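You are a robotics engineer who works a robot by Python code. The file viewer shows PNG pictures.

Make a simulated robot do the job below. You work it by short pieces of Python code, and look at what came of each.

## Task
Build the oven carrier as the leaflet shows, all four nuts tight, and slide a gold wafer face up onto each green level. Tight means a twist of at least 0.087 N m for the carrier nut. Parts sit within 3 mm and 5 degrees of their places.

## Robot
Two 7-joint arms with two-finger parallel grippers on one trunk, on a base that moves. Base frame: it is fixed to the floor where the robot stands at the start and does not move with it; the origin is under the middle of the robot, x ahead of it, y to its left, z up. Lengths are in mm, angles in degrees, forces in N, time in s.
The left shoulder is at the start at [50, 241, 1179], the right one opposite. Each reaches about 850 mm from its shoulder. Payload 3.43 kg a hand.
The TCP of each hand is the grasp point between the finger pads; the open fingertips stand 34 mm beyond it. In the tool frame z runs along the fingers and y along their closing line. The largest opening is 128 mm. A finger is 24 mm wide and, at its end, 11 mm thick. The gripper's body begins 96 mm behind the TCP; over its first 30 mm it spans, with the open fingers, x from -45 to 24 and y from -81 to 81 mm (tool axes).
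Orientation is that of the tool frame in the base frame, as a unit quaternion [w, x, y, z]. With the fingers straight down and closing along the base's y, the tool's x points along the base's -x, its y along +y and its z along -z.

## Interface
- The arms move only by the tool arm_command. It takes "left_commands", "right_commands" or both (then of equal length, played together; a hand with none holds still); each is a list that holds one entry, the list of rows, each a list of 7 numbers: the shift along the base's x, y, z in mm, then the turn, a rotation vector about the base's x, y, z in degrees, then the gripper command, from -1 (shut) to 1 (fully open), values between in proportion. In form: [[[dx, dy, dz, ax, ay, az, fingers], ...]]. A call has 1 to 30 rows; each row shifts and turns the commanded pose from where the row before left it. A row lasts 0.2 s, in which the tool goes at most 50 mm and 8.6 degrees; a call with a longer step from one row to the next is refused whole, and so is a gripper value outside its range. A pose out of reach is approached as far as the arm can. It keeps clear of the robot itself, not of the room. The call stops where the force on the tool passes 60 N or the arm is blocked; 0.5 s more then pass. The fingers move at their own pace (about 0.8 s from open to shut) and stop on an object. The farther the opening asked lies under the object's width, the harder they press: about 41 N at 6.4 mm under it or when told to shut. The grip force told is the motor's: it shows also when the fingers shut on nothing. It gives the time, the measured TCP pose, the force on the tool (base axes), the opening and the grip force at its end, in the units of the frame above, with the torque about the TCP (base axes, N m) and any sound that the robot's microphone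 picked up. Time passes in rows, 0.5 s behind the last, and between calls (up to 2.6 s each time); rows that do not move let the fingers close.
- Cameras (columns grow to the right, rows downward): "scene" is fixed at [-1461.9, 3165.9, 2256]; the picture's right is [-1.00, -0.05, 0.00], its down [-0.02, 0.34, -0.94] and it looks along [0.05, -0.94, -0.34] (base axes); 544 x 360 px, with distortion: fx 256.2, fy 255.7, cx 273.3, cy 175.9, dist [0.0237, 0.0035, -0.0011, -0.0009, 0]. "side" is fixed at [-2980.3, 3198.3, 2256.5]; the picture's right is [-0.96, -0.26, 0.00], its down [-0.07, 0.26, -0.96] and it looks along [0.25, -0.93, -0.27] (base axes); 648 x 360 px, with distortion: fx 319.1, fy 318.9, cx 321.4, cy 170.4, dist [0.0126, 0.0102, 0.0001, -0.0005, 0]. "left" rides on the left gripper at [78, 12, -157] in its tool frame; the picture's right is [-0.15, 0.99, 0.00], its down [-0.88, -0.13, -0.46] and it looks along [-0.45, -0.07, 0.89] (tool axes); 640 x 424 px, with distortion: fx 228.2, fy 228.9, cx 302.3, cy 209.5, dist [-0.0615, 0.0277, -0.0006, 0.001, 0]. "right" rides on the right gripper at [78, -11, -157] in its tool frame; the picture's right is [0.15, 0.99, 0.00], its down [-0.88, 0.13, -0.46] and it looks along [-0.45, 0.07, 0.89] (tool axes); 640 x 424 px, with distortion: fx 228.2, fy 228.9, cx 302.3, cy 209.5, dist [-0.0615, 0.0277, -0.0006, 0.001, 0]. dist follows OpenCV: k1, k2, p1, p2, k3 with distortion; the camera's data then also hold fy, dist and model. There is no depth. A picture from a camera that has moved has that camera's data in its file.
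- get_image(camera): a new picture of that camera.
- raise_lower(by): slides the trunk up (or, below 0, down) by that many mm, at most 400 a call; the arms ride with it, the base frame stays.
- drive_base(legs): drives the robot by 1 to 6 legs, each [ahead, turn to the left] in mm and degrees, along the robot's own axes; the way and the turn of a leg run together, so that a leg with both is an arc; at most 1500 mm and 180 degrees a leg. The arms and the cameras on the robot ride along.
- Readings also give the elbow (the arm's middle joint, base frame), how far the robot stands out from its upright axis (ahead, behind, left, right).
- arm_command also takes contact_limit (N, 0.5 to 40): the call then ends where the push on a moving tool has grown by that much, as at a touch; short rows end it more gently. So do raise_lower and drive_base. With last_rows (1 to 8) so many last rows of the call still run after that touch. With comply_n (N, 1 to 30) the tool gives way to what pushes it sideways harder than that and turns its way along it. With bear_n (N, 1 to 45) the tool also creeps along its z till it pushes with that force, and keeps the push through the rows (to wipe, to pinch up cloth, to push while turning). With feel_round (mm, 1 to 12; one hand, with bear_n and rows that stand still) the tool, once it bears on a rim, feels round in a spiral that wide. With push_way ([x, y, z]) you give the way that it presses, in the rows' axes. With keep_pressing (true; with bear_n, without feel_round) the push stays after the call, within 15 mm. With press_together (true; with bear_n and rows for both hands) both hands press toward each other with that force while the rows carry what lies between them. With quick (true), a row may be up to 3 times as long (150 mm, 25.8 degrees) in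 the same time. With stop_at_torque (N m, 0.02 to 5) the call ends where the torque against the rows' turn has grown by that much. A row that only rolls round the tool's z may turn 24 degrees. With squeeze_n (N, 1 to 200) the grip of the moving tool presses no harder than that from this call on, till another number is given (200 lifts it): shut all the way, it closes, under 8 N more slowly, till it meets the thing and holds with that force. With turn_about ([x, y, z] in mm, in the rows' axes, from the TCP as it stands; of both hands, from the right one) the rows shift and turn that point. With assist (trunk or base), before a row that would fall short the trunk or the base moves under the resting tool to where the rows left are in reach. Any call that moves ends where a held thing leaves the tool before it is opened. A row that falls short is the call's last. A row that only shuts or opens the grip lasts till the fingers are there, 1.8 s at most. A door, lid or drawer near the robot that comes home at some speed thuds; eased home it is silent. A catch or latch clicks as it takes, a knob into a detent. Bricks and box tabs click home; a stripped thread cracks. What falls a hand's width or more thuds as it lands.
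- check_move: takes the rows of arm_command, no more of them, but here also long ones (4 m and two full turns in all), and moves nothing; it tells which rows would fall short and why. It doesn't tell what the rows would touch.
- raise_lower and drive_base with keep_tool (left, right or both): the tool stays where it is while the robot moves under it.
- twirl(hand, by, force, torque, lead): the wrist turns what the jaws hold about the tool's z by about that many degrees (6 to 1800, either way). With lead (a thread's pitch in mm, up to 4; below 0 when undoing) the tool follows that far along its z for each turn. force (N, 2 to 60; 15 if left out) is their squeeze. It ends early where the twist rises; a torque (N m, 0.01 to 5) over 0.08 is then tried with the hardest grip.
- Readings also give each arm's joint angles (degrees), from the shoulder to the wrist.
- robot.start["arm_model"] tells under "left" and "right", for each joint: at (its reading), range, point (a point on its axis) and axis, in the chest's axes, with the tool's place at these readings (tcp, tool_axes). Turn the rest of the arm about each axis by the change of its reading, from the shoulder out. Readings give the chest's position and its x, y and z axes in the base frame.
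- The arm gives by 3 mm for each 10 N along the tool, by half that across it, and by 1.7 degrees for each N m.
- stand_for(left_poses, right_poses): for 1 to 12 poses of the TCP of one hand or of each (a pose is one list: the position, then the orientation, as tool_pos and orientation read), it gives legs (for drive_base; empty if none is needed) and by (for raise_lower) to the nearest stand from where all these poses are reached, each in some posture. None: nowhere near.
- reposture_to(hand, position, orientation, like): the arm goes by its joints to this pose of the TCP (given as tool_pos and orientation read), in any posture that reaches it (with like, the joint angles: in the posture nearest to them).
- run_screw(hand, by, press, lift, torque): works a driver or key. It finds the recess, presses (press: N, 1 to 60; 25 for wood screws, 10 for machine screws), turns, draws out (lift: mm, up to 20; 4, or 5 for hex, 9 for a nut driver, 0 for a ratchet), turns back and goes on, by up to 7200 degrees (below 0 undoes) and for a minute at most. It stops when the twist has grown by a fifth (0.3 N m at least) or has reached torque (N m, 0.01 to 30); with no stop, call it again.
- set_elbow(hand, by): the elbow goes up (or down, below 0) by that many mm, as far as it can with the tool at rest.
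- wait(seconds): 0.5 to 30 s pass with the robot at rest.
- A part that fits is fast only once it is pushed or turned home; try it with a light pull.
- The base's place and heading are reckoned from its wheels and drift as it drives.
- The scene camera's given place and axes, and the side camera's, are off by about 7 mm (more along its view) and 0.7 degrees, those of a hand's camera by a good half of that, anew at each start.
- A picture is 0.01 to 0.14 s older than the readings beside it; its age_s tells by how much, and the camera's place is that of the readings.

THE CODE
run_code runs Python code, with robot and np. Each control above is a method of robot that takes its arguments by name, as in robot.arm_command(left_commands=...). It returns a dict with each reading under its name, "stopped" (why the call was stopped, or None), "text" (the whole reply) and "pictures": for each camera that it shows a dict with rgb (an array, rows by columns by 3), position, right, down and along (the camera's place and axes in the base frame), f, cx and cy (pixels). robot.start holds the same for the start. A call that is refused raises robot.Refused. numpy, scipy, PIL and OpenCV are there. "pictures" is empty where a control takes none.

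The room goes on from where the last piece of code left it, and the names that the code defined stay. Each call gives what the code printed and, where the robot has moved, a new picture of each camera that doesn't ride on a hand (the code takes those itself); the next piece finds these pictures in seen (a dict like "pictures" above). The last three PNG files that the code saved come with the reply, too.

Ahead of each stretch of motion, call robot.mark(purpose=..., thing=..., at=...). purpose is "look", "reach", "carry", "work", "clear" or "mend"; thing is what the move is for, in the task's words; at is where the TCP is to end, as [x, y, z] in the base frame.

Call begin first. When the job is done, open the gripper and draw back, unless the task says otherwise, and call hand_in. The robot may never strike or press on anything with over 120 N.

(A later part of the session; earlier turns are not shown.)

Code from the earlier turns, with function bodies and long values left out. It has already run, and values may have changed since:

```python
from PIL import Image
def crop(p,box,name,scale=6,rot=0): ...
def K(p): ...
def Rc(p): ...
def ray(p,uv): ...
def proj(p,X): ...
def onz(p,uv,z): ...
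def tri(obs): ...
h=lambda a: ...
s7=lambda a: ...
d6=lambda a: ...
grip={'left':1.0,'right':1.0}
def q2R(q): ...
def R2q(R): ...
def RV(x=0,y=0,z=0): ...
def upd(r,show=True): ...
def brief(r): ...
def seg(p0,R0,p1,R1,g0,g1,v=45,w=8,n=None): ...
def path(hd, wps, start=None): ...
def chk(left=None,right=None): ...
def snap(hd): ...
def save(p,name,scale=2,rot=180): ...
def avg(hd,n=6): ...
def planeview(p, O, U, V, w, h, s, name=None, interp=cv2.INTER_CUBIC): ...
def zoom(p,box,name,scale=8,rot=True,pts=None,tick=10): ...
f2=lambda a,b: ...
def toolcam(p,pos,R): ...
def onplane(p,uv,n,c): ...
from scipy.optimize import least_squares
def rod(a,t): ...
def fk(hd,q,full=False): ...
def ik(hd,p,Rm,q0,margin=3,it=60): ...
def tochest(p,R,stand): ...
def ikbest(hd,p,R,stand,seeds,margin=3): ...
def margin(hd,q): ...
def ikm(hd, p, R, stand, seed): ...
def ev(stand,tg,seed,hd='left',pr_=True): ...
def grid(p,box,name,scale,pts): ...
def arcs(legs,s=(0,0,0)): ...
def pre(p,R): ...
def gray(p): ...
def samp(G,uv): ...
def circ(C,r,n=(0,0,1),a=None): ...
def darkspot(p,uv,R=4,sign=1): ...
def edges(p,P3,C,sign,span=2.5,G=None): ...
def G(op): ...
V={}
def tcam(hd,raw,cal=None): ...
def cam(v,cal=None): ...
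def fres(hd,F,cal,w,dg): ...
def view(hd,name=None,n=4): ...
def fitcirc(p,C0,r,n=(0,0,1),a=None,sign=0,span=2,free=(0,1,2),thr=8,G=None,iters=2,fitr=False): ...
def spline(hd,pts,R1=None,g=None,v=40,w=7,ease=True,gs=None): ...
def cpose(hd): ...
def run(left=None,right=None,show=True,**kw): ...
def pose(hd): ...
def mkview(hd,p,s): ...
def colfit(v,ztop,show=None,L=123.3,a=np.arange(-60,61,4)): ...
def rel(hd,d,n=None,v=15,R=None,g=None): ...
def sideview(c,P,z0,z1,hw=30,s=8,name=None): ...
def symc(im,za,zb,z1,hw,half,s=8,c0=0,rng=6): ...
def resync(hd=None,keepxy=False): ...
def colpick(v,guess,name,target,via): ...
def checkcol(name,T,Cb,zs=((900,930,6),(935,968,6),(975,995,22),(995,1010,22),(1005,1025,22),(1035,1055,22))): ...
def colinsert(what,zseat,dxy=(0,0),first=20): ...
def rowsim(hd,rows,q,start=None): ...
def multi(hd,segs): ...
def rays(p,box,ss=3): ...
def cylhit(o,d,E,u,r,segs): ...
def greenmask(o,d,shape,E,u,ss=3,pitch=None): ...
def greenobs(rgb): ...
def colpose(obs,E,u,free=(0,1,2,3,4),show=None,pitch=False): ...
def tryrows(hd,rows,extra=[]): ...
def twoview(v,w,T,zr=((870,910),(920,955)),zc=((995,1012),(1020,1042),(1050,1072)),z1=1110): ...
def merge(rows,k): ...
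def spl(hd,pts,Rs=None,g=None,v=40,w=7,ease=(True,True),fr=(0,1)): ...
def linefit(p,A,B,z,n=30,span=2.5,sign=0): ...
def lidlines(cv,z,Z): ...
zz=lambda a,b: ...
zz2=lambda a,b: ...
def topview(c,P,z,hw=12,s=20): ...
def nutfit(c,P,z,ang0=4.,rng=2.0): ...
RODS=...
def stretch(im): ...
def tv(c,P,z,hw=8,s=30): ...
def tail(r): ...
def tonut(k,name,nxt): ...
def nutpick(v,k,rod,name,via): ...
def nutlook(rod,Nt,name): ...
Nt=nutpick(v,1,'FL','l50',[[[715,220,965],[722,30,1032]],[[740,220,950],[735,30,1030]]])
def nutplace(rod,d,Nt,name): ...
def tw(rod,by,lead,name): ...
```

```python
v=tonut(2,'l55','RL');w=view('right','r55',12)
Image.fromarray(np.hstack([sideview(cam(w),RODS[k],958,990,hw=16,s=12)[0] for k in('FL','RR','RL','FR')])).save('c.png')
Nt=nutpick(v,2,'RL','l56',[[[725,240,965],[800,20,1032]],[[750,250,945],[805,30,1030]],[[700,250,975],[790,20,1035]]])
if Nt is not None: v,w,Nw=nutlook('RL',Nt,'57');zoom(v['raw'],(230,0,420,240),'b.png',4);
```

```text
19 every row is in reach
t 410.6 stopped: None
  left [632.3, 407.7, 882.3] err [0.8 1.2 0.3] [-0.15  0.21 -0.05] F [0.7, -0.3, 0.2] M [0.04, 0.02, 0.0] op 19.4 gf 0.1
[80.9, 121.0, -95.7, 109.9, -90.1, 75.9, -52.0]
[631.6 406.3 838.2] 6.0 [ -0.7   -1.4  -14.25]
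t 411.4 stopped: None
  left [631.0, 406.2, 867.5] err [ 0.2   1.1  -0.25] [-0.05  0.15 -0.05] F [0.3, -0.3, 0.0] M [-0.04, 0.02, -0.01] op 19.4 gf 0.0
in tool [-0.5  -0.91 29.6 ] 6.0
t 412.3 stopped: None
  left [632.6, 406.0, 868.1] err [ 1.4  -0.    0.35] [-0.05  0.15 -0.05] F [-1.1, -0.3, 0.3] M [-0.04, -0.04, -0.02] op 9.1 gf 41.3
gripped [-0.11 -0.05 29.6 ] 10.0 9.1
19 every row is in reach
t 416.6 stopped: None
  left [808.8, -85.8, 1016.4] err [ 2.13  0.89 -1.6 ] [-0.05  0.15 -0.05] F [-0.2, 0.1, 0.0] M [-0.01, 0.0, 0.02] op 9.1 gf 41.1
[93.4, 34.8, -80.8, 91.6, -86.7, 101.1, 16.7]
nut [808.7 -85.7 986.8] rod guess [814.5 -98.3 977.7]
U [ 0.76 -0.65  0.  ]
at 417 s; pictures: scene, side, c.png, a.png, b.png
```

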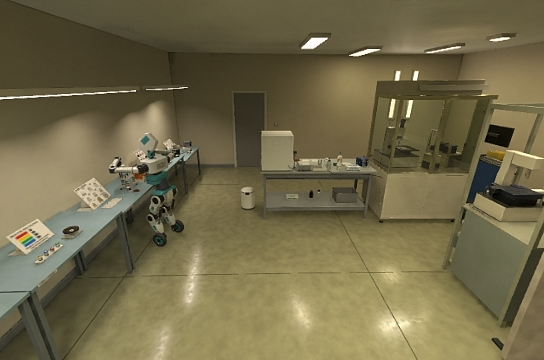

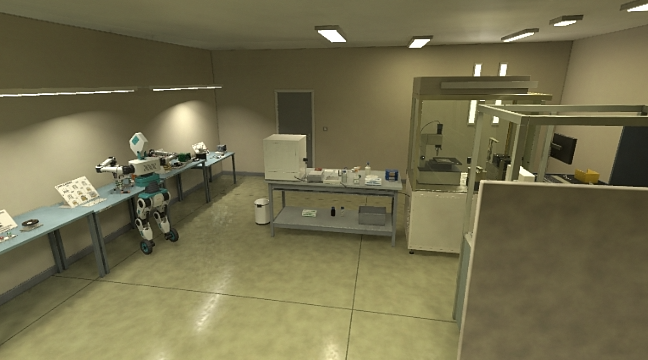

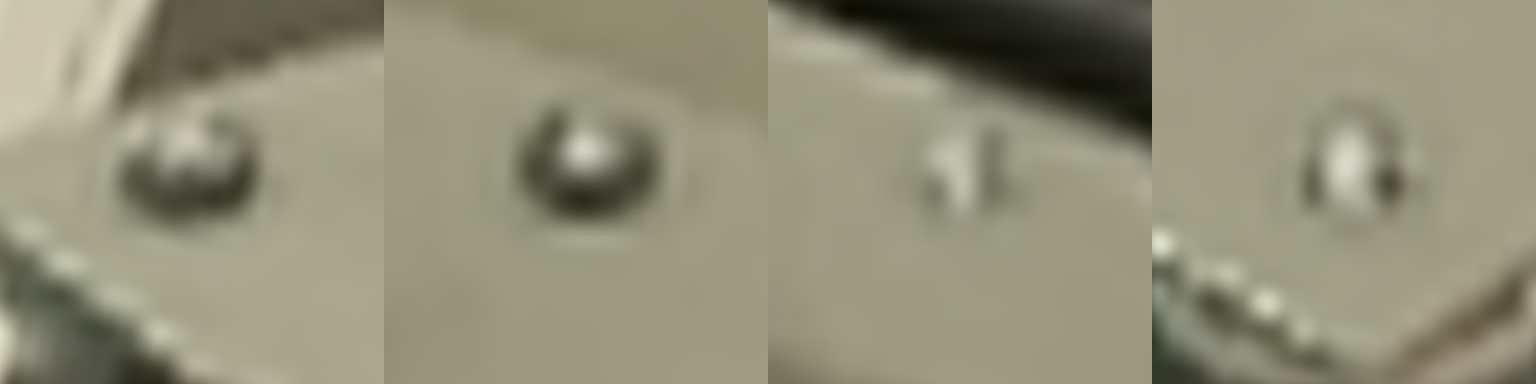

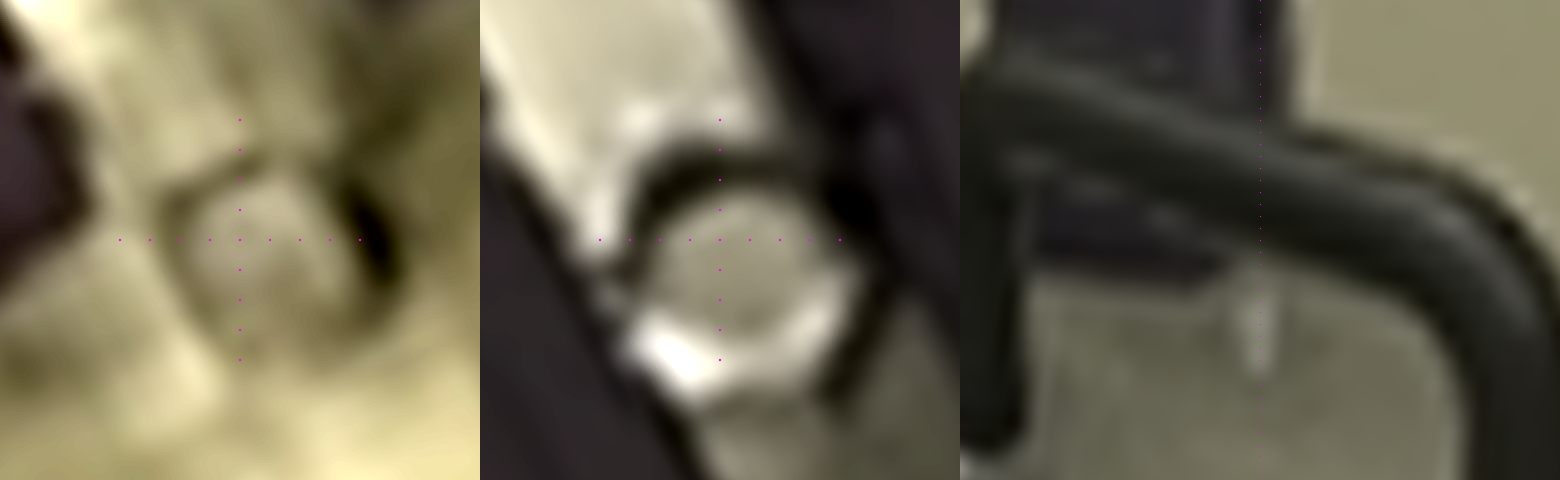

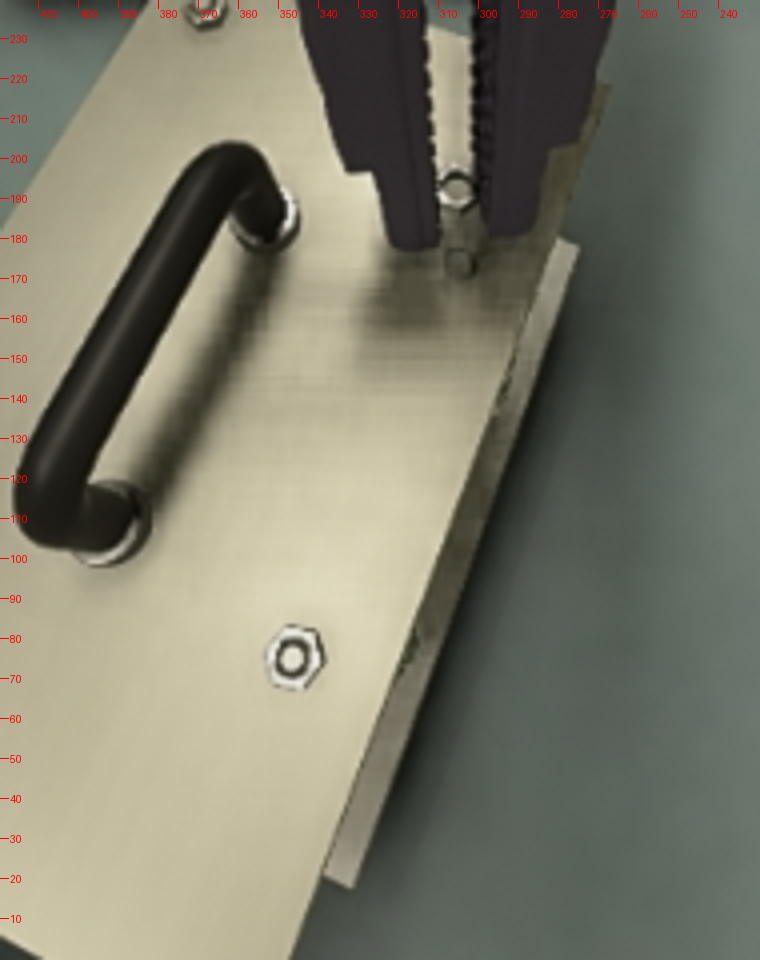

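```python
cv=cam(v);zb=lambda a,b:((760-a)/4+230-.5,(960-b)/4+0-.5)
RRt=onz(cv,darkspot(v['raw'],zb(293,657),3.3,-1),977.7);print(RRt,RRt+[-6.1,83.4,0])
T=(RRt+[-6.1,83.4,0]+np.array([814.9,-98.5,977.7]))/2;d=T-Nw;print(d,d[:2]@[.76,-.65])
if np.linalg.norm((RRt+[-6.1,83.4,0]-T)[:2])<0.6: v,w=nutplace('RL',d,Nt,'58')
```

```text
[ 820.84 -181.69  977.7 ] [814.74 -98.29 977.7 ]
[  6.12 -12.7   -9.1 ] 12.90352466593154
t 417.5 stopped: None
  left [813.6, -97.6, 1015.0] err [ 0.81  1.79 -0.5 ] [ 0.01  0.26 -0.05] F [-0.4, 0.0, -0.1] M [0.02, 0.03, 0.02] op 9.1 gf 40.6
t 419.1 stopped: stopped in row 5 (left hand): the force on the tool changed by as much as was asked; the commanded pose now lies on the row's line, as far along as the tool got
  left [813.1, -98.4, 1009.1] err [0.31 0.99 4.8 ] [-0.05  0.15 -0.05] F [0.0, -0.3, -0.5] M [0.03, 0.0, 0.03] op 9.1 gf 40.9
   ["stopped in row 5 (left hand): the force on the tool changed by as much as was asked; the commanded pose now lies on the row's line, as far along as the tool got"]
[813.  -98.3 979.5]
at 419 s; pictures: scene, side, a.png
```

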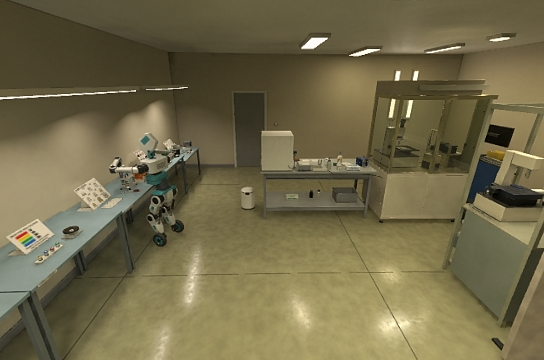

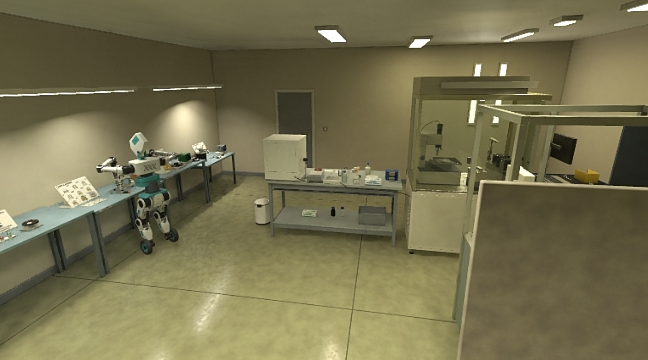

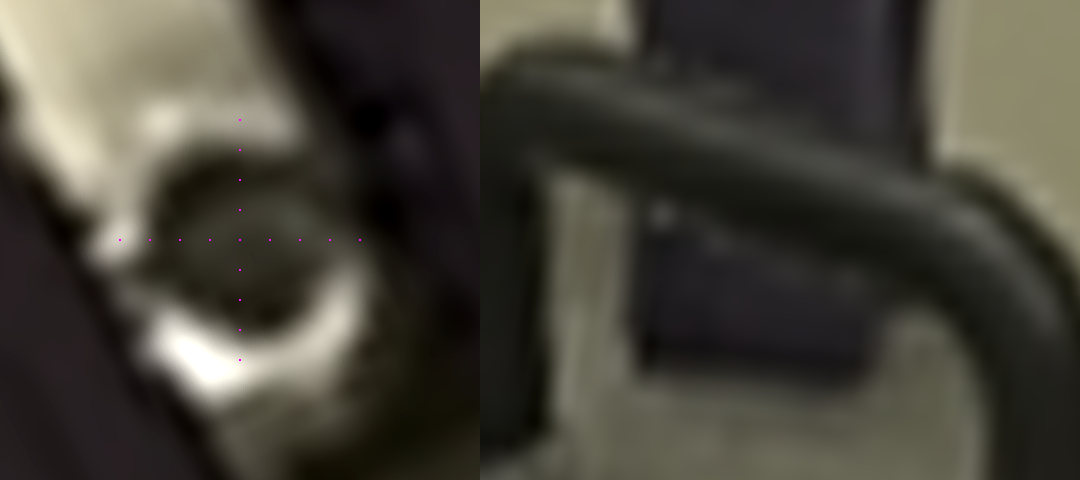

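```python
r,v,w=tw('RL',1800,0.85,'59')
```

```text
['clock: 483.2', 'left_tool_pos: [813.3, -98.0, 1007.6]', 'left_orientation: [0.0, 0.027, 1.0, 0.0]', 'left_ft_force: [-0.6, 0.2, 0.1]', 'left_mean force: [0.19, -0.04, 0.0]', 'left_moment: [-0.05, 0.01, -0.04]', 'left_opening: 17.0', 'left_grip_force: 0.0', 'left_joint angles: [87.4, 31.6, -74.0, 89.3, -92.5, 104.6, -110.5]', 'fingers rolled: 1027.0', 'strokes: 8']
yaw -3.0932205871692586
at 483 s; pictures: scene, side, a.png, b.png
```

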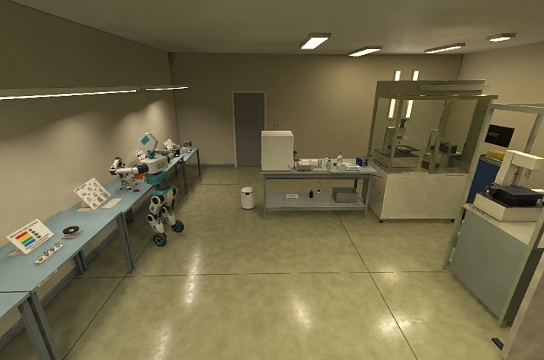

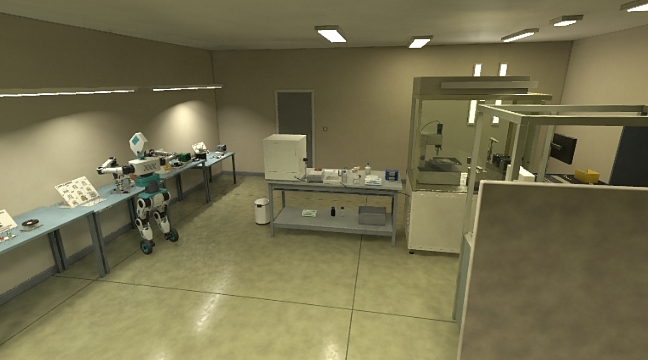

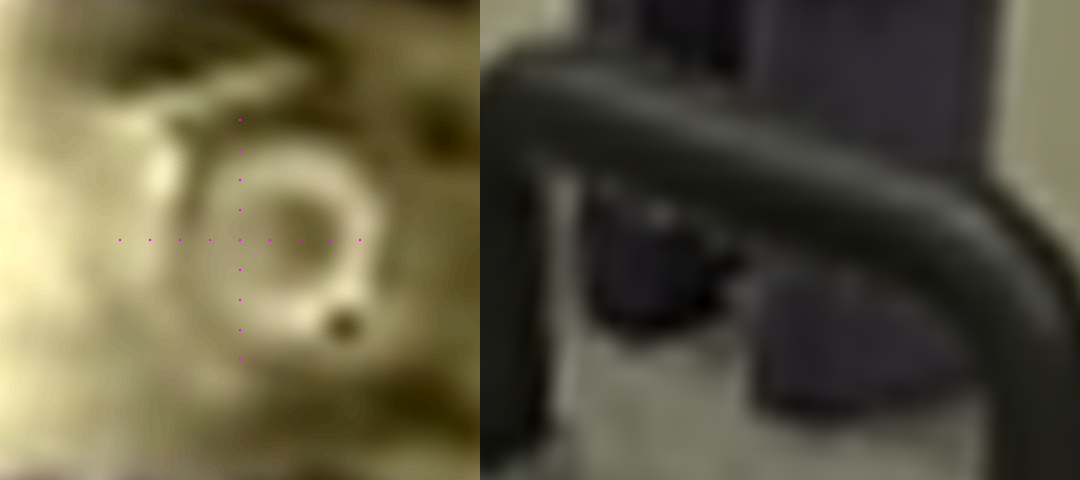

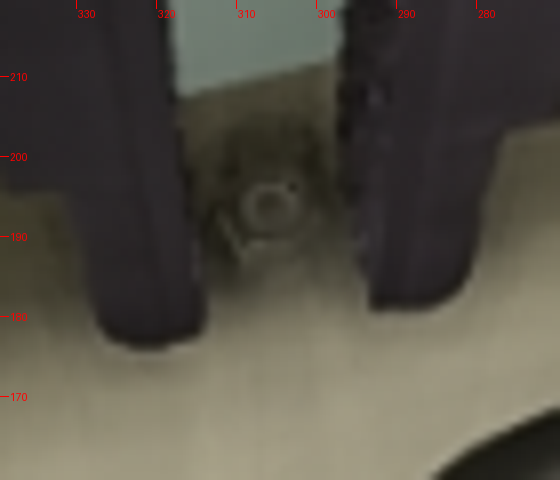

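```python
r,v,w=tw('RL',1500,0.6,'60')
```

```text
['clock: 515.9', 'left_tool_pos: [813.5, -98.0, 1007.9]', 'left_orientation: [0.0, -0.118, 0.993, 0.0]', 'left_ft_force: [-0.9, -0.7, -0.6]', 'left_mean force: [0.12, -0.08, -0.04]', 'left_moment: [0.0, 0.0, 0.02]', 'left_opening: 18.2', 'left_grip_force: 0.1', 'left_joint angles: [87.0, 31.5, -73.4, 89.4, -92.9, 104.9, -94.0]', 'fingers rolled: 352.0', 'strokes: 4', 'stopped: the twist at the wrist rose to the torque asked for']
yaw 13.55356566070683
at 516 s; pictures: scene, side, a.png, b.png
```

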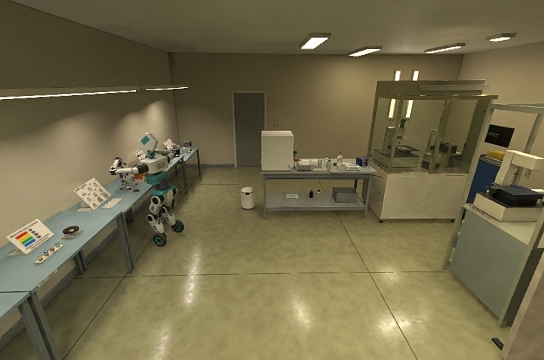

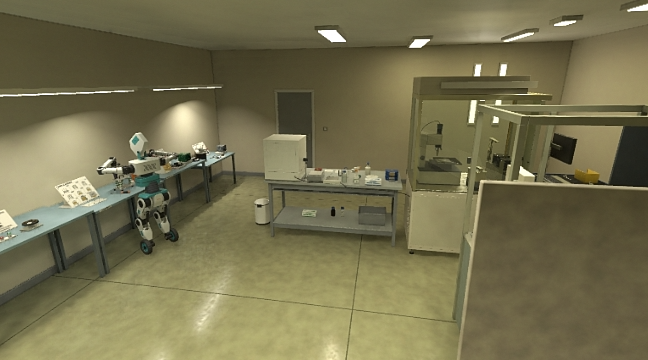

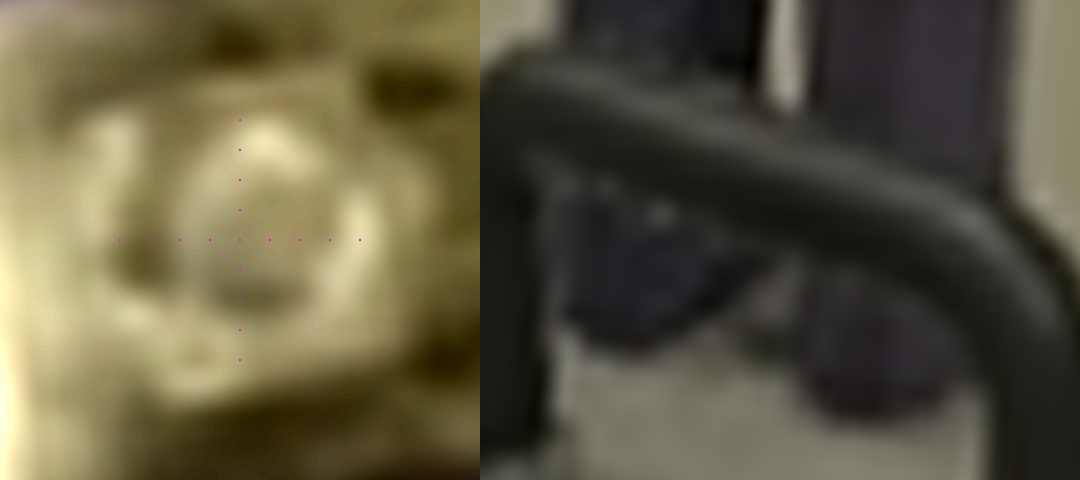

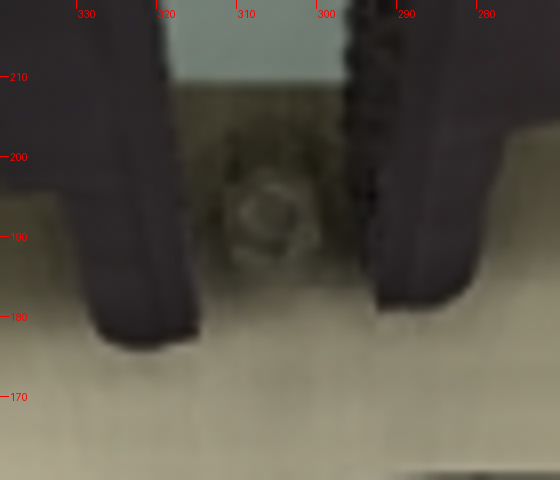

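```python
v=tonut(3,'l61','FR');w=view('right','r61',12)
Nt=nutpick(v,3,'FR','l62',[[[715,260,965],[720,20,1034],[720,-130,1034]],[[750,260,945],[730,30,1034],[720,-130,1034]],[[690,260,975],[715,20,1036],[720,-130,1034]]])
if Nt is not None: v,w,Nw=nutlook('FR',Nt,'63');zoom(v['raw'],(180,120,400,280),'b.png',5);
```

```text
24 every row is in reach
t 521.2 stopped: None
  left [625.3, 474.3, 881.2] err [-0.3 -1.9 -0.8] [ 0.21  0.15 -0.31] F [0.0, -0.1, 0.5] M [-0.01, -0.01, -0.02] op 20.5 gf 0.1
[87.1, 121.1, -99.5, 96.8, -90.2, 78.1, -65.3]
[626.  475.5 838.2] 6.0 [  0.7   1.2 -13.7]
t 522.2 stopped: None
  left [626.5, 476.6, 868.4] err [ 0.2 -0.8  0.1] [ 0.21  0.15 -0.31] F [-0.4, 0.2, -0.3] M [-0.02, -0.02, -0.02] op 20.5 gf 0.1
in tool [ 0.08  0.8  29.6 ] 6.0
t 523.1 stopped: None
  left [626.1, 477.3, 868.4] err [0.5 0.3 0.1] [ 0.21  0.15 -0.31] F [0.5, 0.3, -1.1] M [0.01, -0.01, -0.02] op 8.9 gf 40.4
gripped [ 0.63 -0.03 29.6 ] 0.0 8.9
23 every row is in reach
t 528.2 stopped: None
  left [728.7, -217.7, 1018.3] err [-0.67 -0.71  0.3 ] [-0.   -0.   -0.31] F [0.4, -0.4, -0.1] M [0.0, -0.01, 0.0] op 8.9 gf 41.3
[95.7, 14.1, -83.2, 88.5, -84.7, 98.3, 34.2]
nut [ 729.08 -218.21  988.7 ] rod guess [ 737.2 -228.6  977.7]
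U [ 0.71 -0.71  0.  ]
at 528 s; pictures: scene, side, a.png, b.png
```

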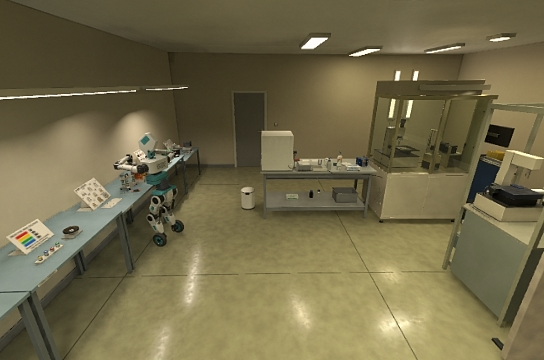

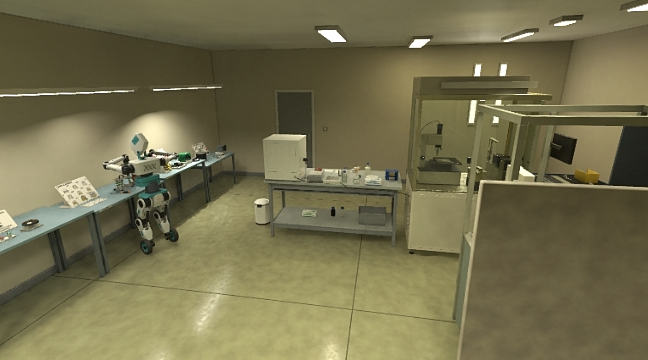

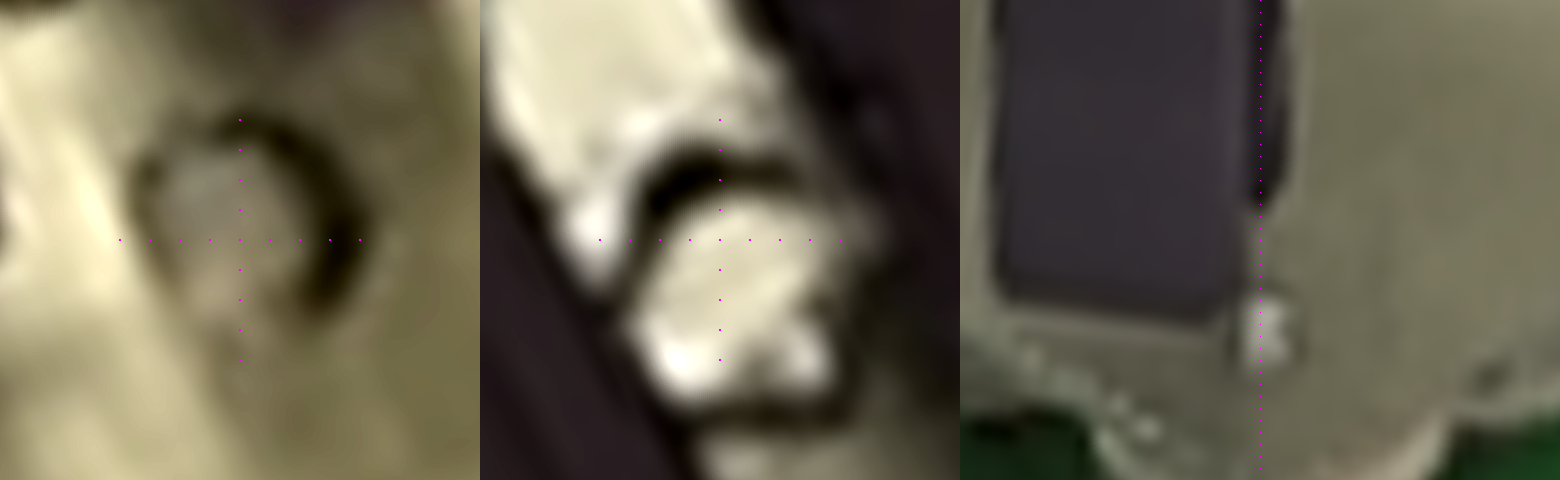

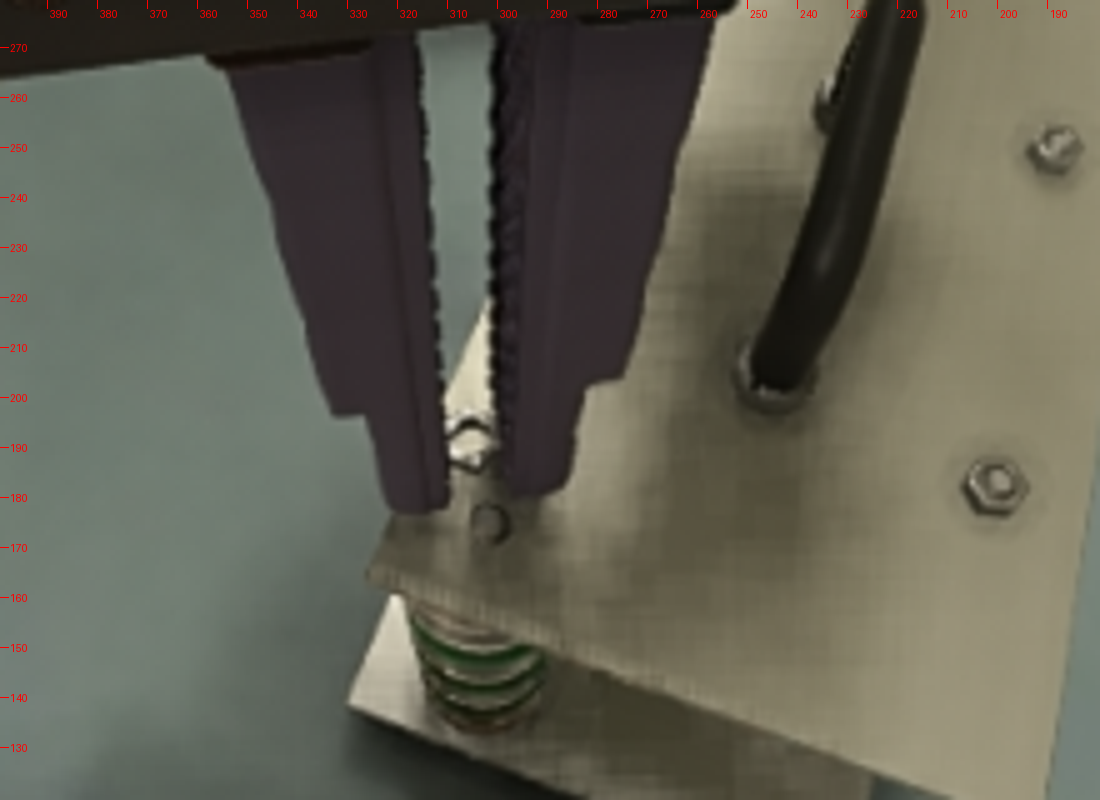

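```python
v,w=nutplace('FR',[7.35,-9.05],Nt,'64')
```

```text
t 529.0 stopped: None
  left [738.7, -227.2, 1014.4] err [ 1.98 -1.16 -1.1 ] [ 0.05  0.1  -0.31] F [-0.1, 0.8, -0.4] M [0.02, 0.04, 0.0] op 8.9 gf 40.9
t 530.6 stopped: stopped in row 5 (left hand): the force on the tool changed by as much as was asked; the commanded pose now lies on the row's line, as far along as the tool got
  left [735.7, -227.7, 1008.7] err [-1.02 -1.66  4.4 ] [-0.05  0.16 -0.36] F [-1.6, -2.3, 0.7] M [-0.07, 0.05, -0.03] op 8.8 gf 41.3
   ["stopped in row 5 (left hand): the force on the tool changed by as much as was asked; the commanded pose now lies on the row's line, as far along as the tool got"]
[ 736.   -228.23  979.1 ]
at 531 s; pictures: scene, side, a.png
```

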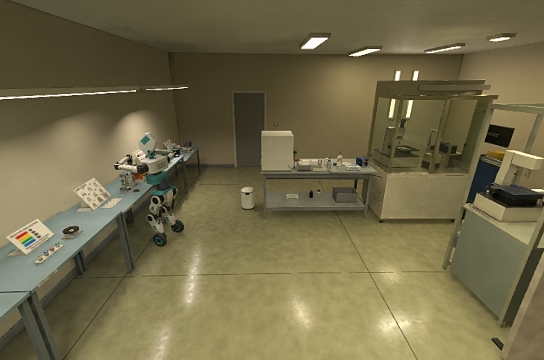

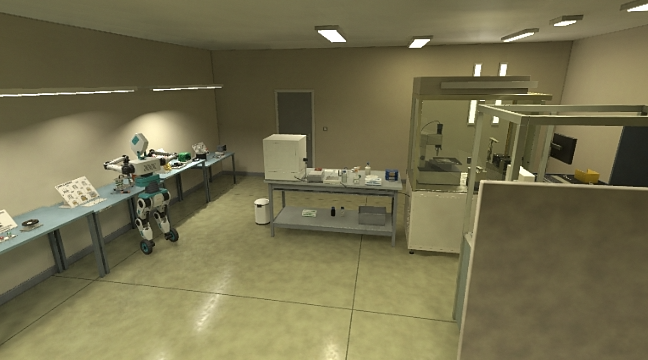

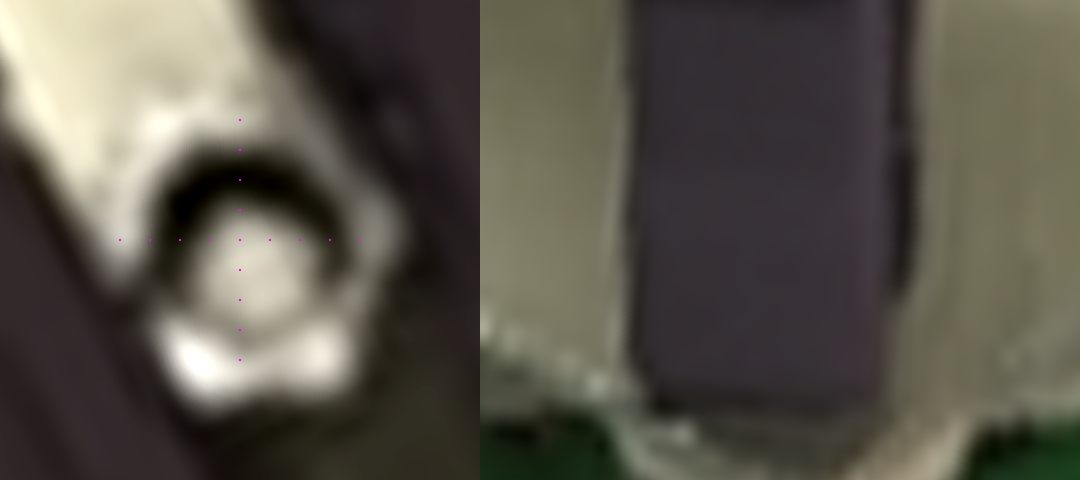

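```python
run([[-0.15,-0.5,0,0,0,0,-1]])
r,v,w=tw('FR',1800,0.85,'65')
if not r['stopped'] and 15.5<r['left_opening']<20: r,v,w=tw('FR',1500,0.6,'66')
```

```text
t 530.9 stopped: None
  left [735.7, -227.7, 1008.7] err [0.15 0.5  0.  ] [0. 0. 0.] F [-2.8, -2.6, 0.9] M [-0.04, 0.06, 0.02] op 8.8 gf 41.2
['clock: 596.9', 'left_tool_pos: [737.5, -227.4, 1008.5]', 'left_orientation: [0.002, 0.479, 0.878, -0.007]', 'left_ft_force: [0.3, 0.2, 0.2]', 'left_mean force: [-0.23, -0.2, -0.08]', 'left_moment: [-0.01, 0.02, 0.0]', 'left_opening: 16.3', 'left_grip_force: 0.0', 'left_joint angles: [92.2, 12.4, -80.5, 85.6, -88.5, 99.3, -148.4]', 'fingers rolled: 1260.0', 'strokes: 8']
yaw -57.227027918313375
['clock: 664.1', 'left_tool_pos: [737.1, -228.1, 1007.9]', 'left_orientation: [-0.001, 0.324, 0.946, -0.005]', 'left_ft_force: [-0.9, 0.0, -0.5]', 'left_mean force: [-0.13, -0.18, 0.05]', 'left_moment: [0.03, -0.01, 0.02]', 'left_opening: 17.4', 'left_grip_force: 0.1', 'left_joint angles: [92.1, 12.4, -80.4, 85.7, -88.5, 99.6, -128.9]', 'fingers rolled: 880.0', 'strokes: 7', 'stopped: the twist at the wrist rose to the torque asked for']
yaw -37.81173157567388
at 664 s; pictures: scene, side, a.png, b.png
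```

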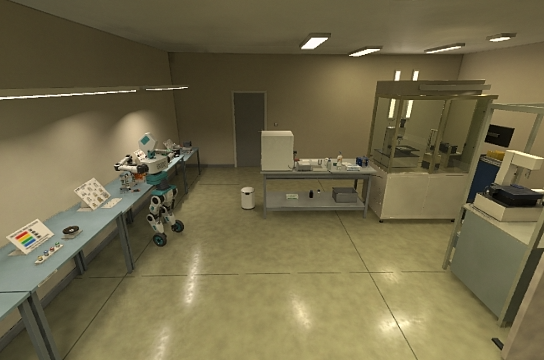

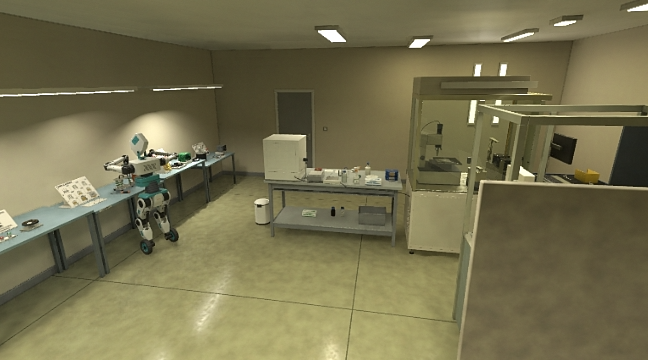

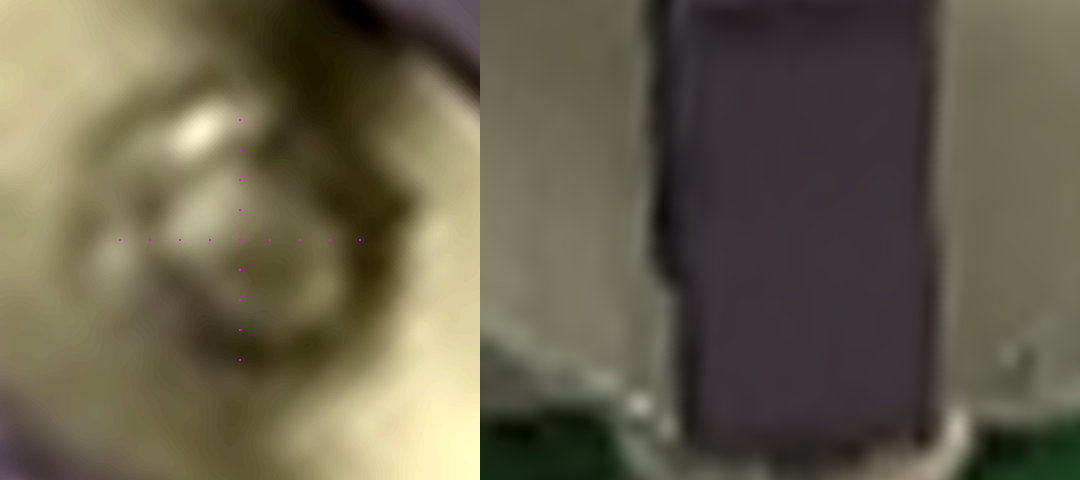

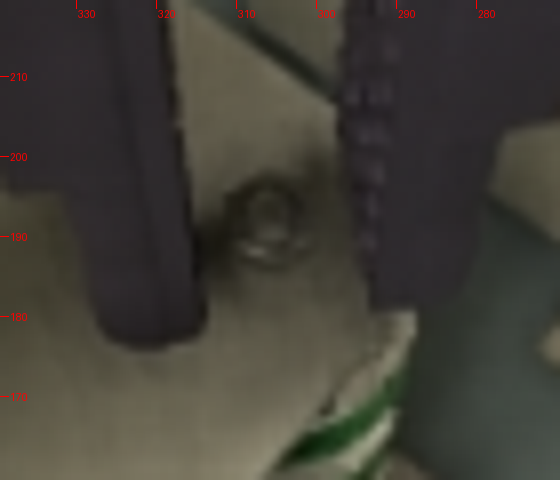

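```python
v=view('left','l67',12)
def sv(n,k,hw=12,z0=960,z1=990,s=16):
    c=cam(V[n]);d=np.linalg.norm(c['position'][:2]-RODS[k][:2]);print(n,k,'elev',np.degrees(np.arctan2(c['position'][2]-975,d)).round(1),'dist',np.hypot(d,c['position'][2]-975).round(),proj(c,RODS[k]))
    return tv(c,RODS[k],975.7,11,18)
Image.fromarray(np.vstack([np.hstack([sv('l63','RR'),sv('l63','RL'),sv('l57','FL')]),np.hstack([sv('l64','RR'),sv('l64','RL'),sv('l58','FL')])])).save('a.png')
save(v['raw'],'b.png')
```

```text
l63 RR elev 58.9 dist 233.0 [[198.55 181.7 ]]
l63 RL elev 45.4 dist 280.0 [[186.65 250.22]]
l57 FL elev 52.7 dist 248.0 [[368.99 238.97]]
l64 RR elev 56.4 dist 228.0 [[198.99 198.1 ]]
l64 RL elev 42.9 dist 279.0 [[187.12 265.04]]
l58 FL elev 49.6 dist 249.0 [[367.58 253.68]]
at 664 s; pictures: a.png, b.png
```

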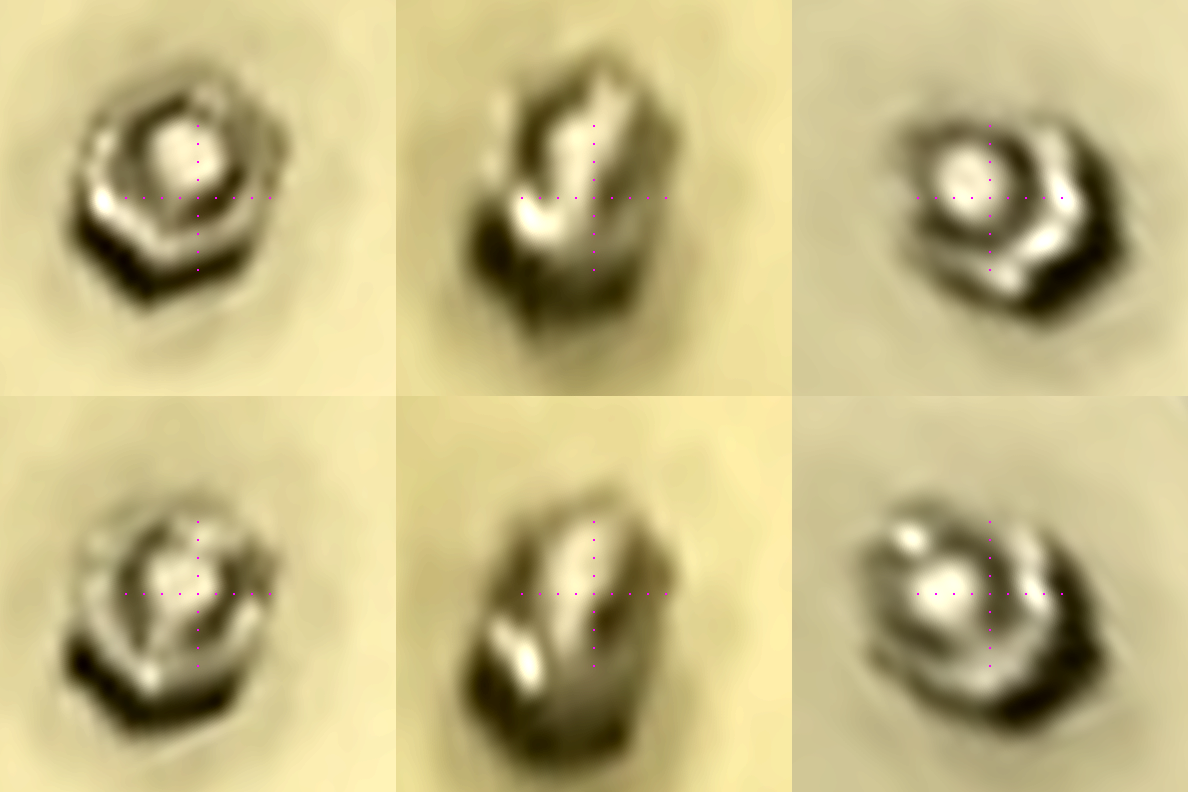

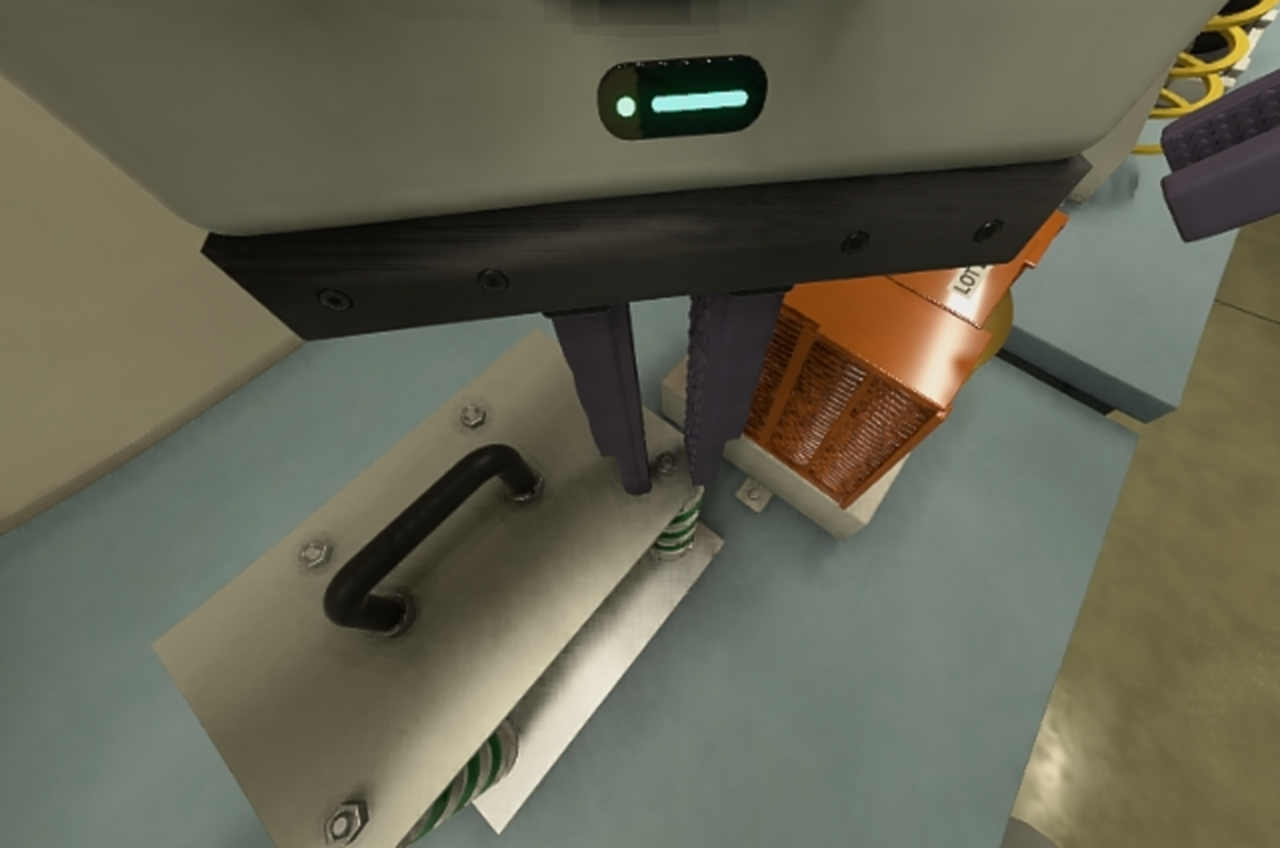

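```python
cr=cam(V['r61']);cl=cam(V['l32']);cl2=cam(V['l31'])
za=zoom(V['r61']['raw'],(215,35,380,215),'a.png',6);zb=zoom(V['l32']['raw'],(45,100,200,295),'b.png',6)
```

```text
at 664 s; pictures: a.png, b.png
```

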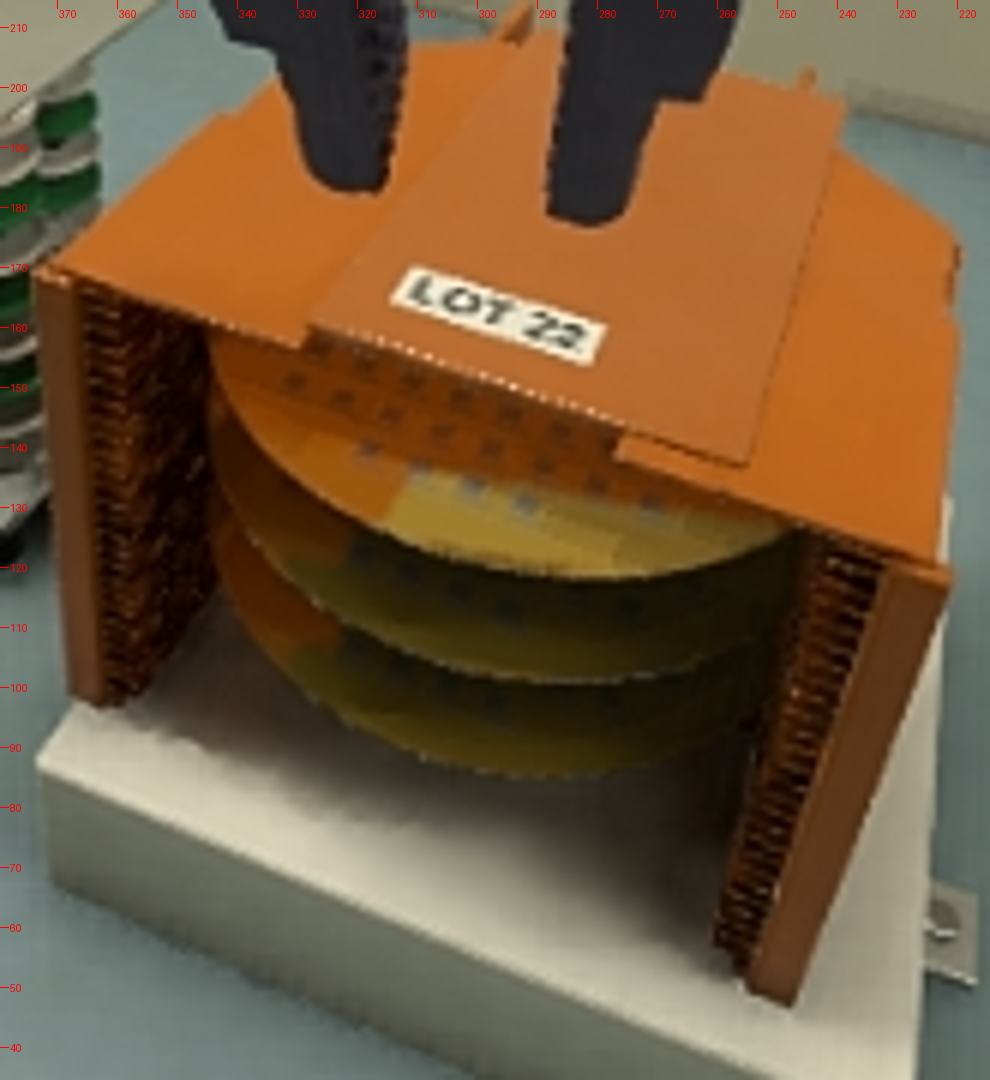

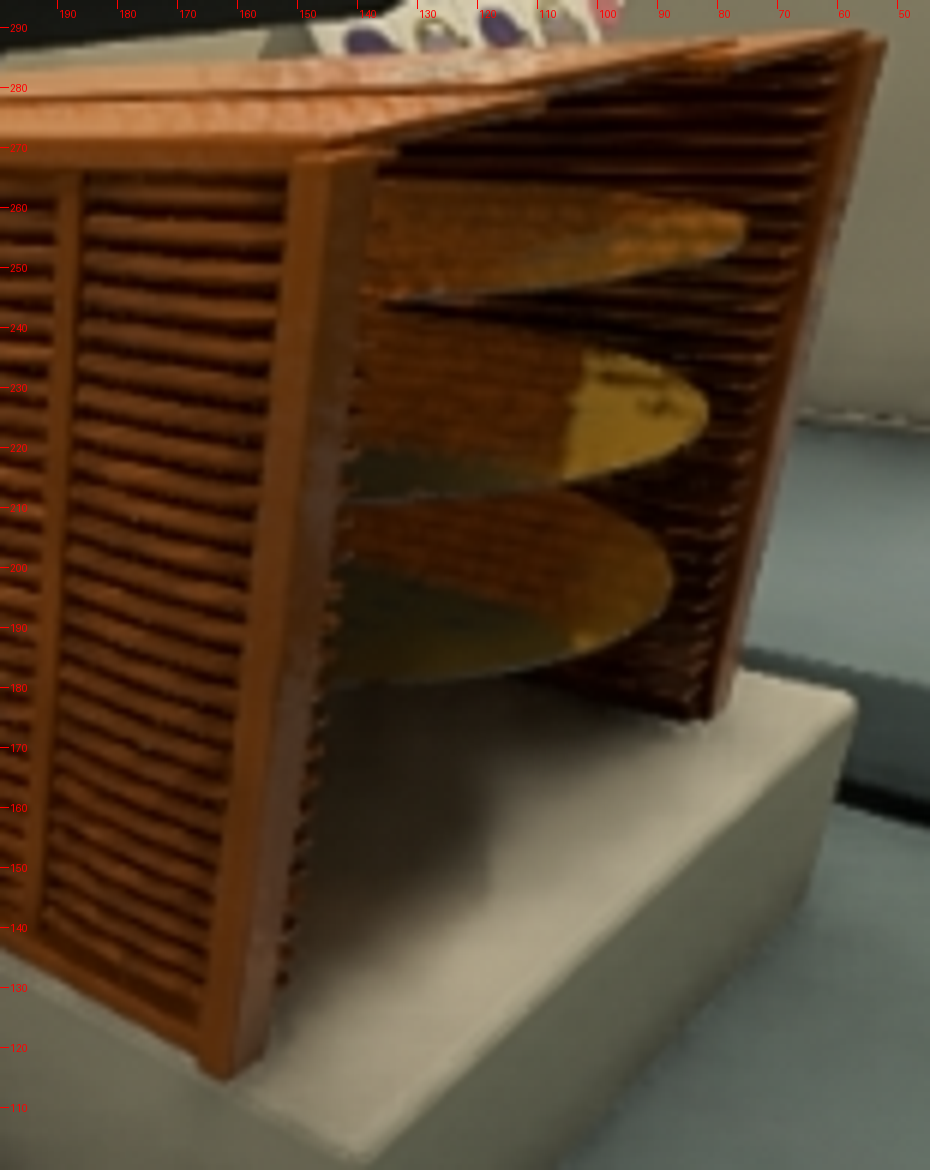

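```python
Wr=[[(213,370),(250,435),(330,505),(440,556),(560,577),(680,570),(770,535)],[(215,480),(255,545),(330,610),(440,661),(560,684),(680,674),(740,650)],[(220,600),(260,660),(330,720),(440,762),(560,779),(680,761)]]
Wl=[[(380,304),(520,294),(660,270),(735,247),(747,228),(700,205),(600,191),(420,180)],[(370,504),(520,489),(640,463),(709,415),(670,374),(590,346)],[(350,688),(500,672),(610,640),(673,578),(640,525),(580,494)]]
def rimres(c,C,uvs,r=75,n=(0,0,1)):
    P=proj(c,circ(C,r,n,np.arange(0,360,.25)));out=[]
    for uv in uvs:
        k=np.argmin(np.linalg.norm(P-uv,axis=1));t=P[(k+1)%len(P)]-P[k-1];t/=np.linalg.norm(t);out.append((uv-P[k])@[t[1],-t[0]])
    return np.array(out)
WF=[]
for a,b,z in zip(Wr,Wl,(965,937,908)):
    s=least_squares(lambda x:np.r_[rimres(cr,x[:3],[np.array(za(*p)) for p in a],x[3]),rimres(cl,x[:3],[np.array(zb(*p)) for p in b],x[3])],[750,-420,z,75]);print(s.x,np.abs(s.fun).max());WF.append(s.x)
for n,a,b in[('post L bottom',(90,706),(240,1072)),('post R bottom',(775,1000),(710,716)),('post L top',(52,275),(335,160)),('post R top',(922,578),(872,45)),('plinth L',(40,762),(358,1160))]: print(n,tri([(cr,za(*a)),(cl,zb(*b))]))
zc=zoom(V['r1']['raw'],(355,175,405,230),'a.png',14);zd=zoom(V['r1']['raw'],(195,155,245,210),'b.png',14);ze=zoom(V['r61']['raw'],(265,165,340,225),'c.png',12)
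```

```text
[ 731.67 -401.54  973.5    75.3 ] 0.36910399290694196
[ 736.79 -402.32  944.39   79.76] 0.37302689474680273
[ 738.44 -401.04  915.79   82.2 ] 1.2538811423180398
post L bottom (array([ 661.83, -323.95,  866.98]), [array([-0.2,  0.4]), array([-0.5, -0.6])])
post R bottom (array([ 672.69, -492.21,  866.73]), [array([-0.1,  0.3]), array([-0.3, -0.2])])
post L top (array([ 662.69, -321.2 ,  996.43]), [array([ 0. , -0.2]), array([0.2, 0.3])])
post R top (array([ 672.21, -490.59,  995.98]), [array([-0.,  0.]), array([-0., -0.])])
plinth L (array([ 644.63, -322.54,  865.9 ]), [array([-0.1,  0.1]), array([-0.2, -0.2])])
at 664 s; pictures: a.png, b.png, c.png
```

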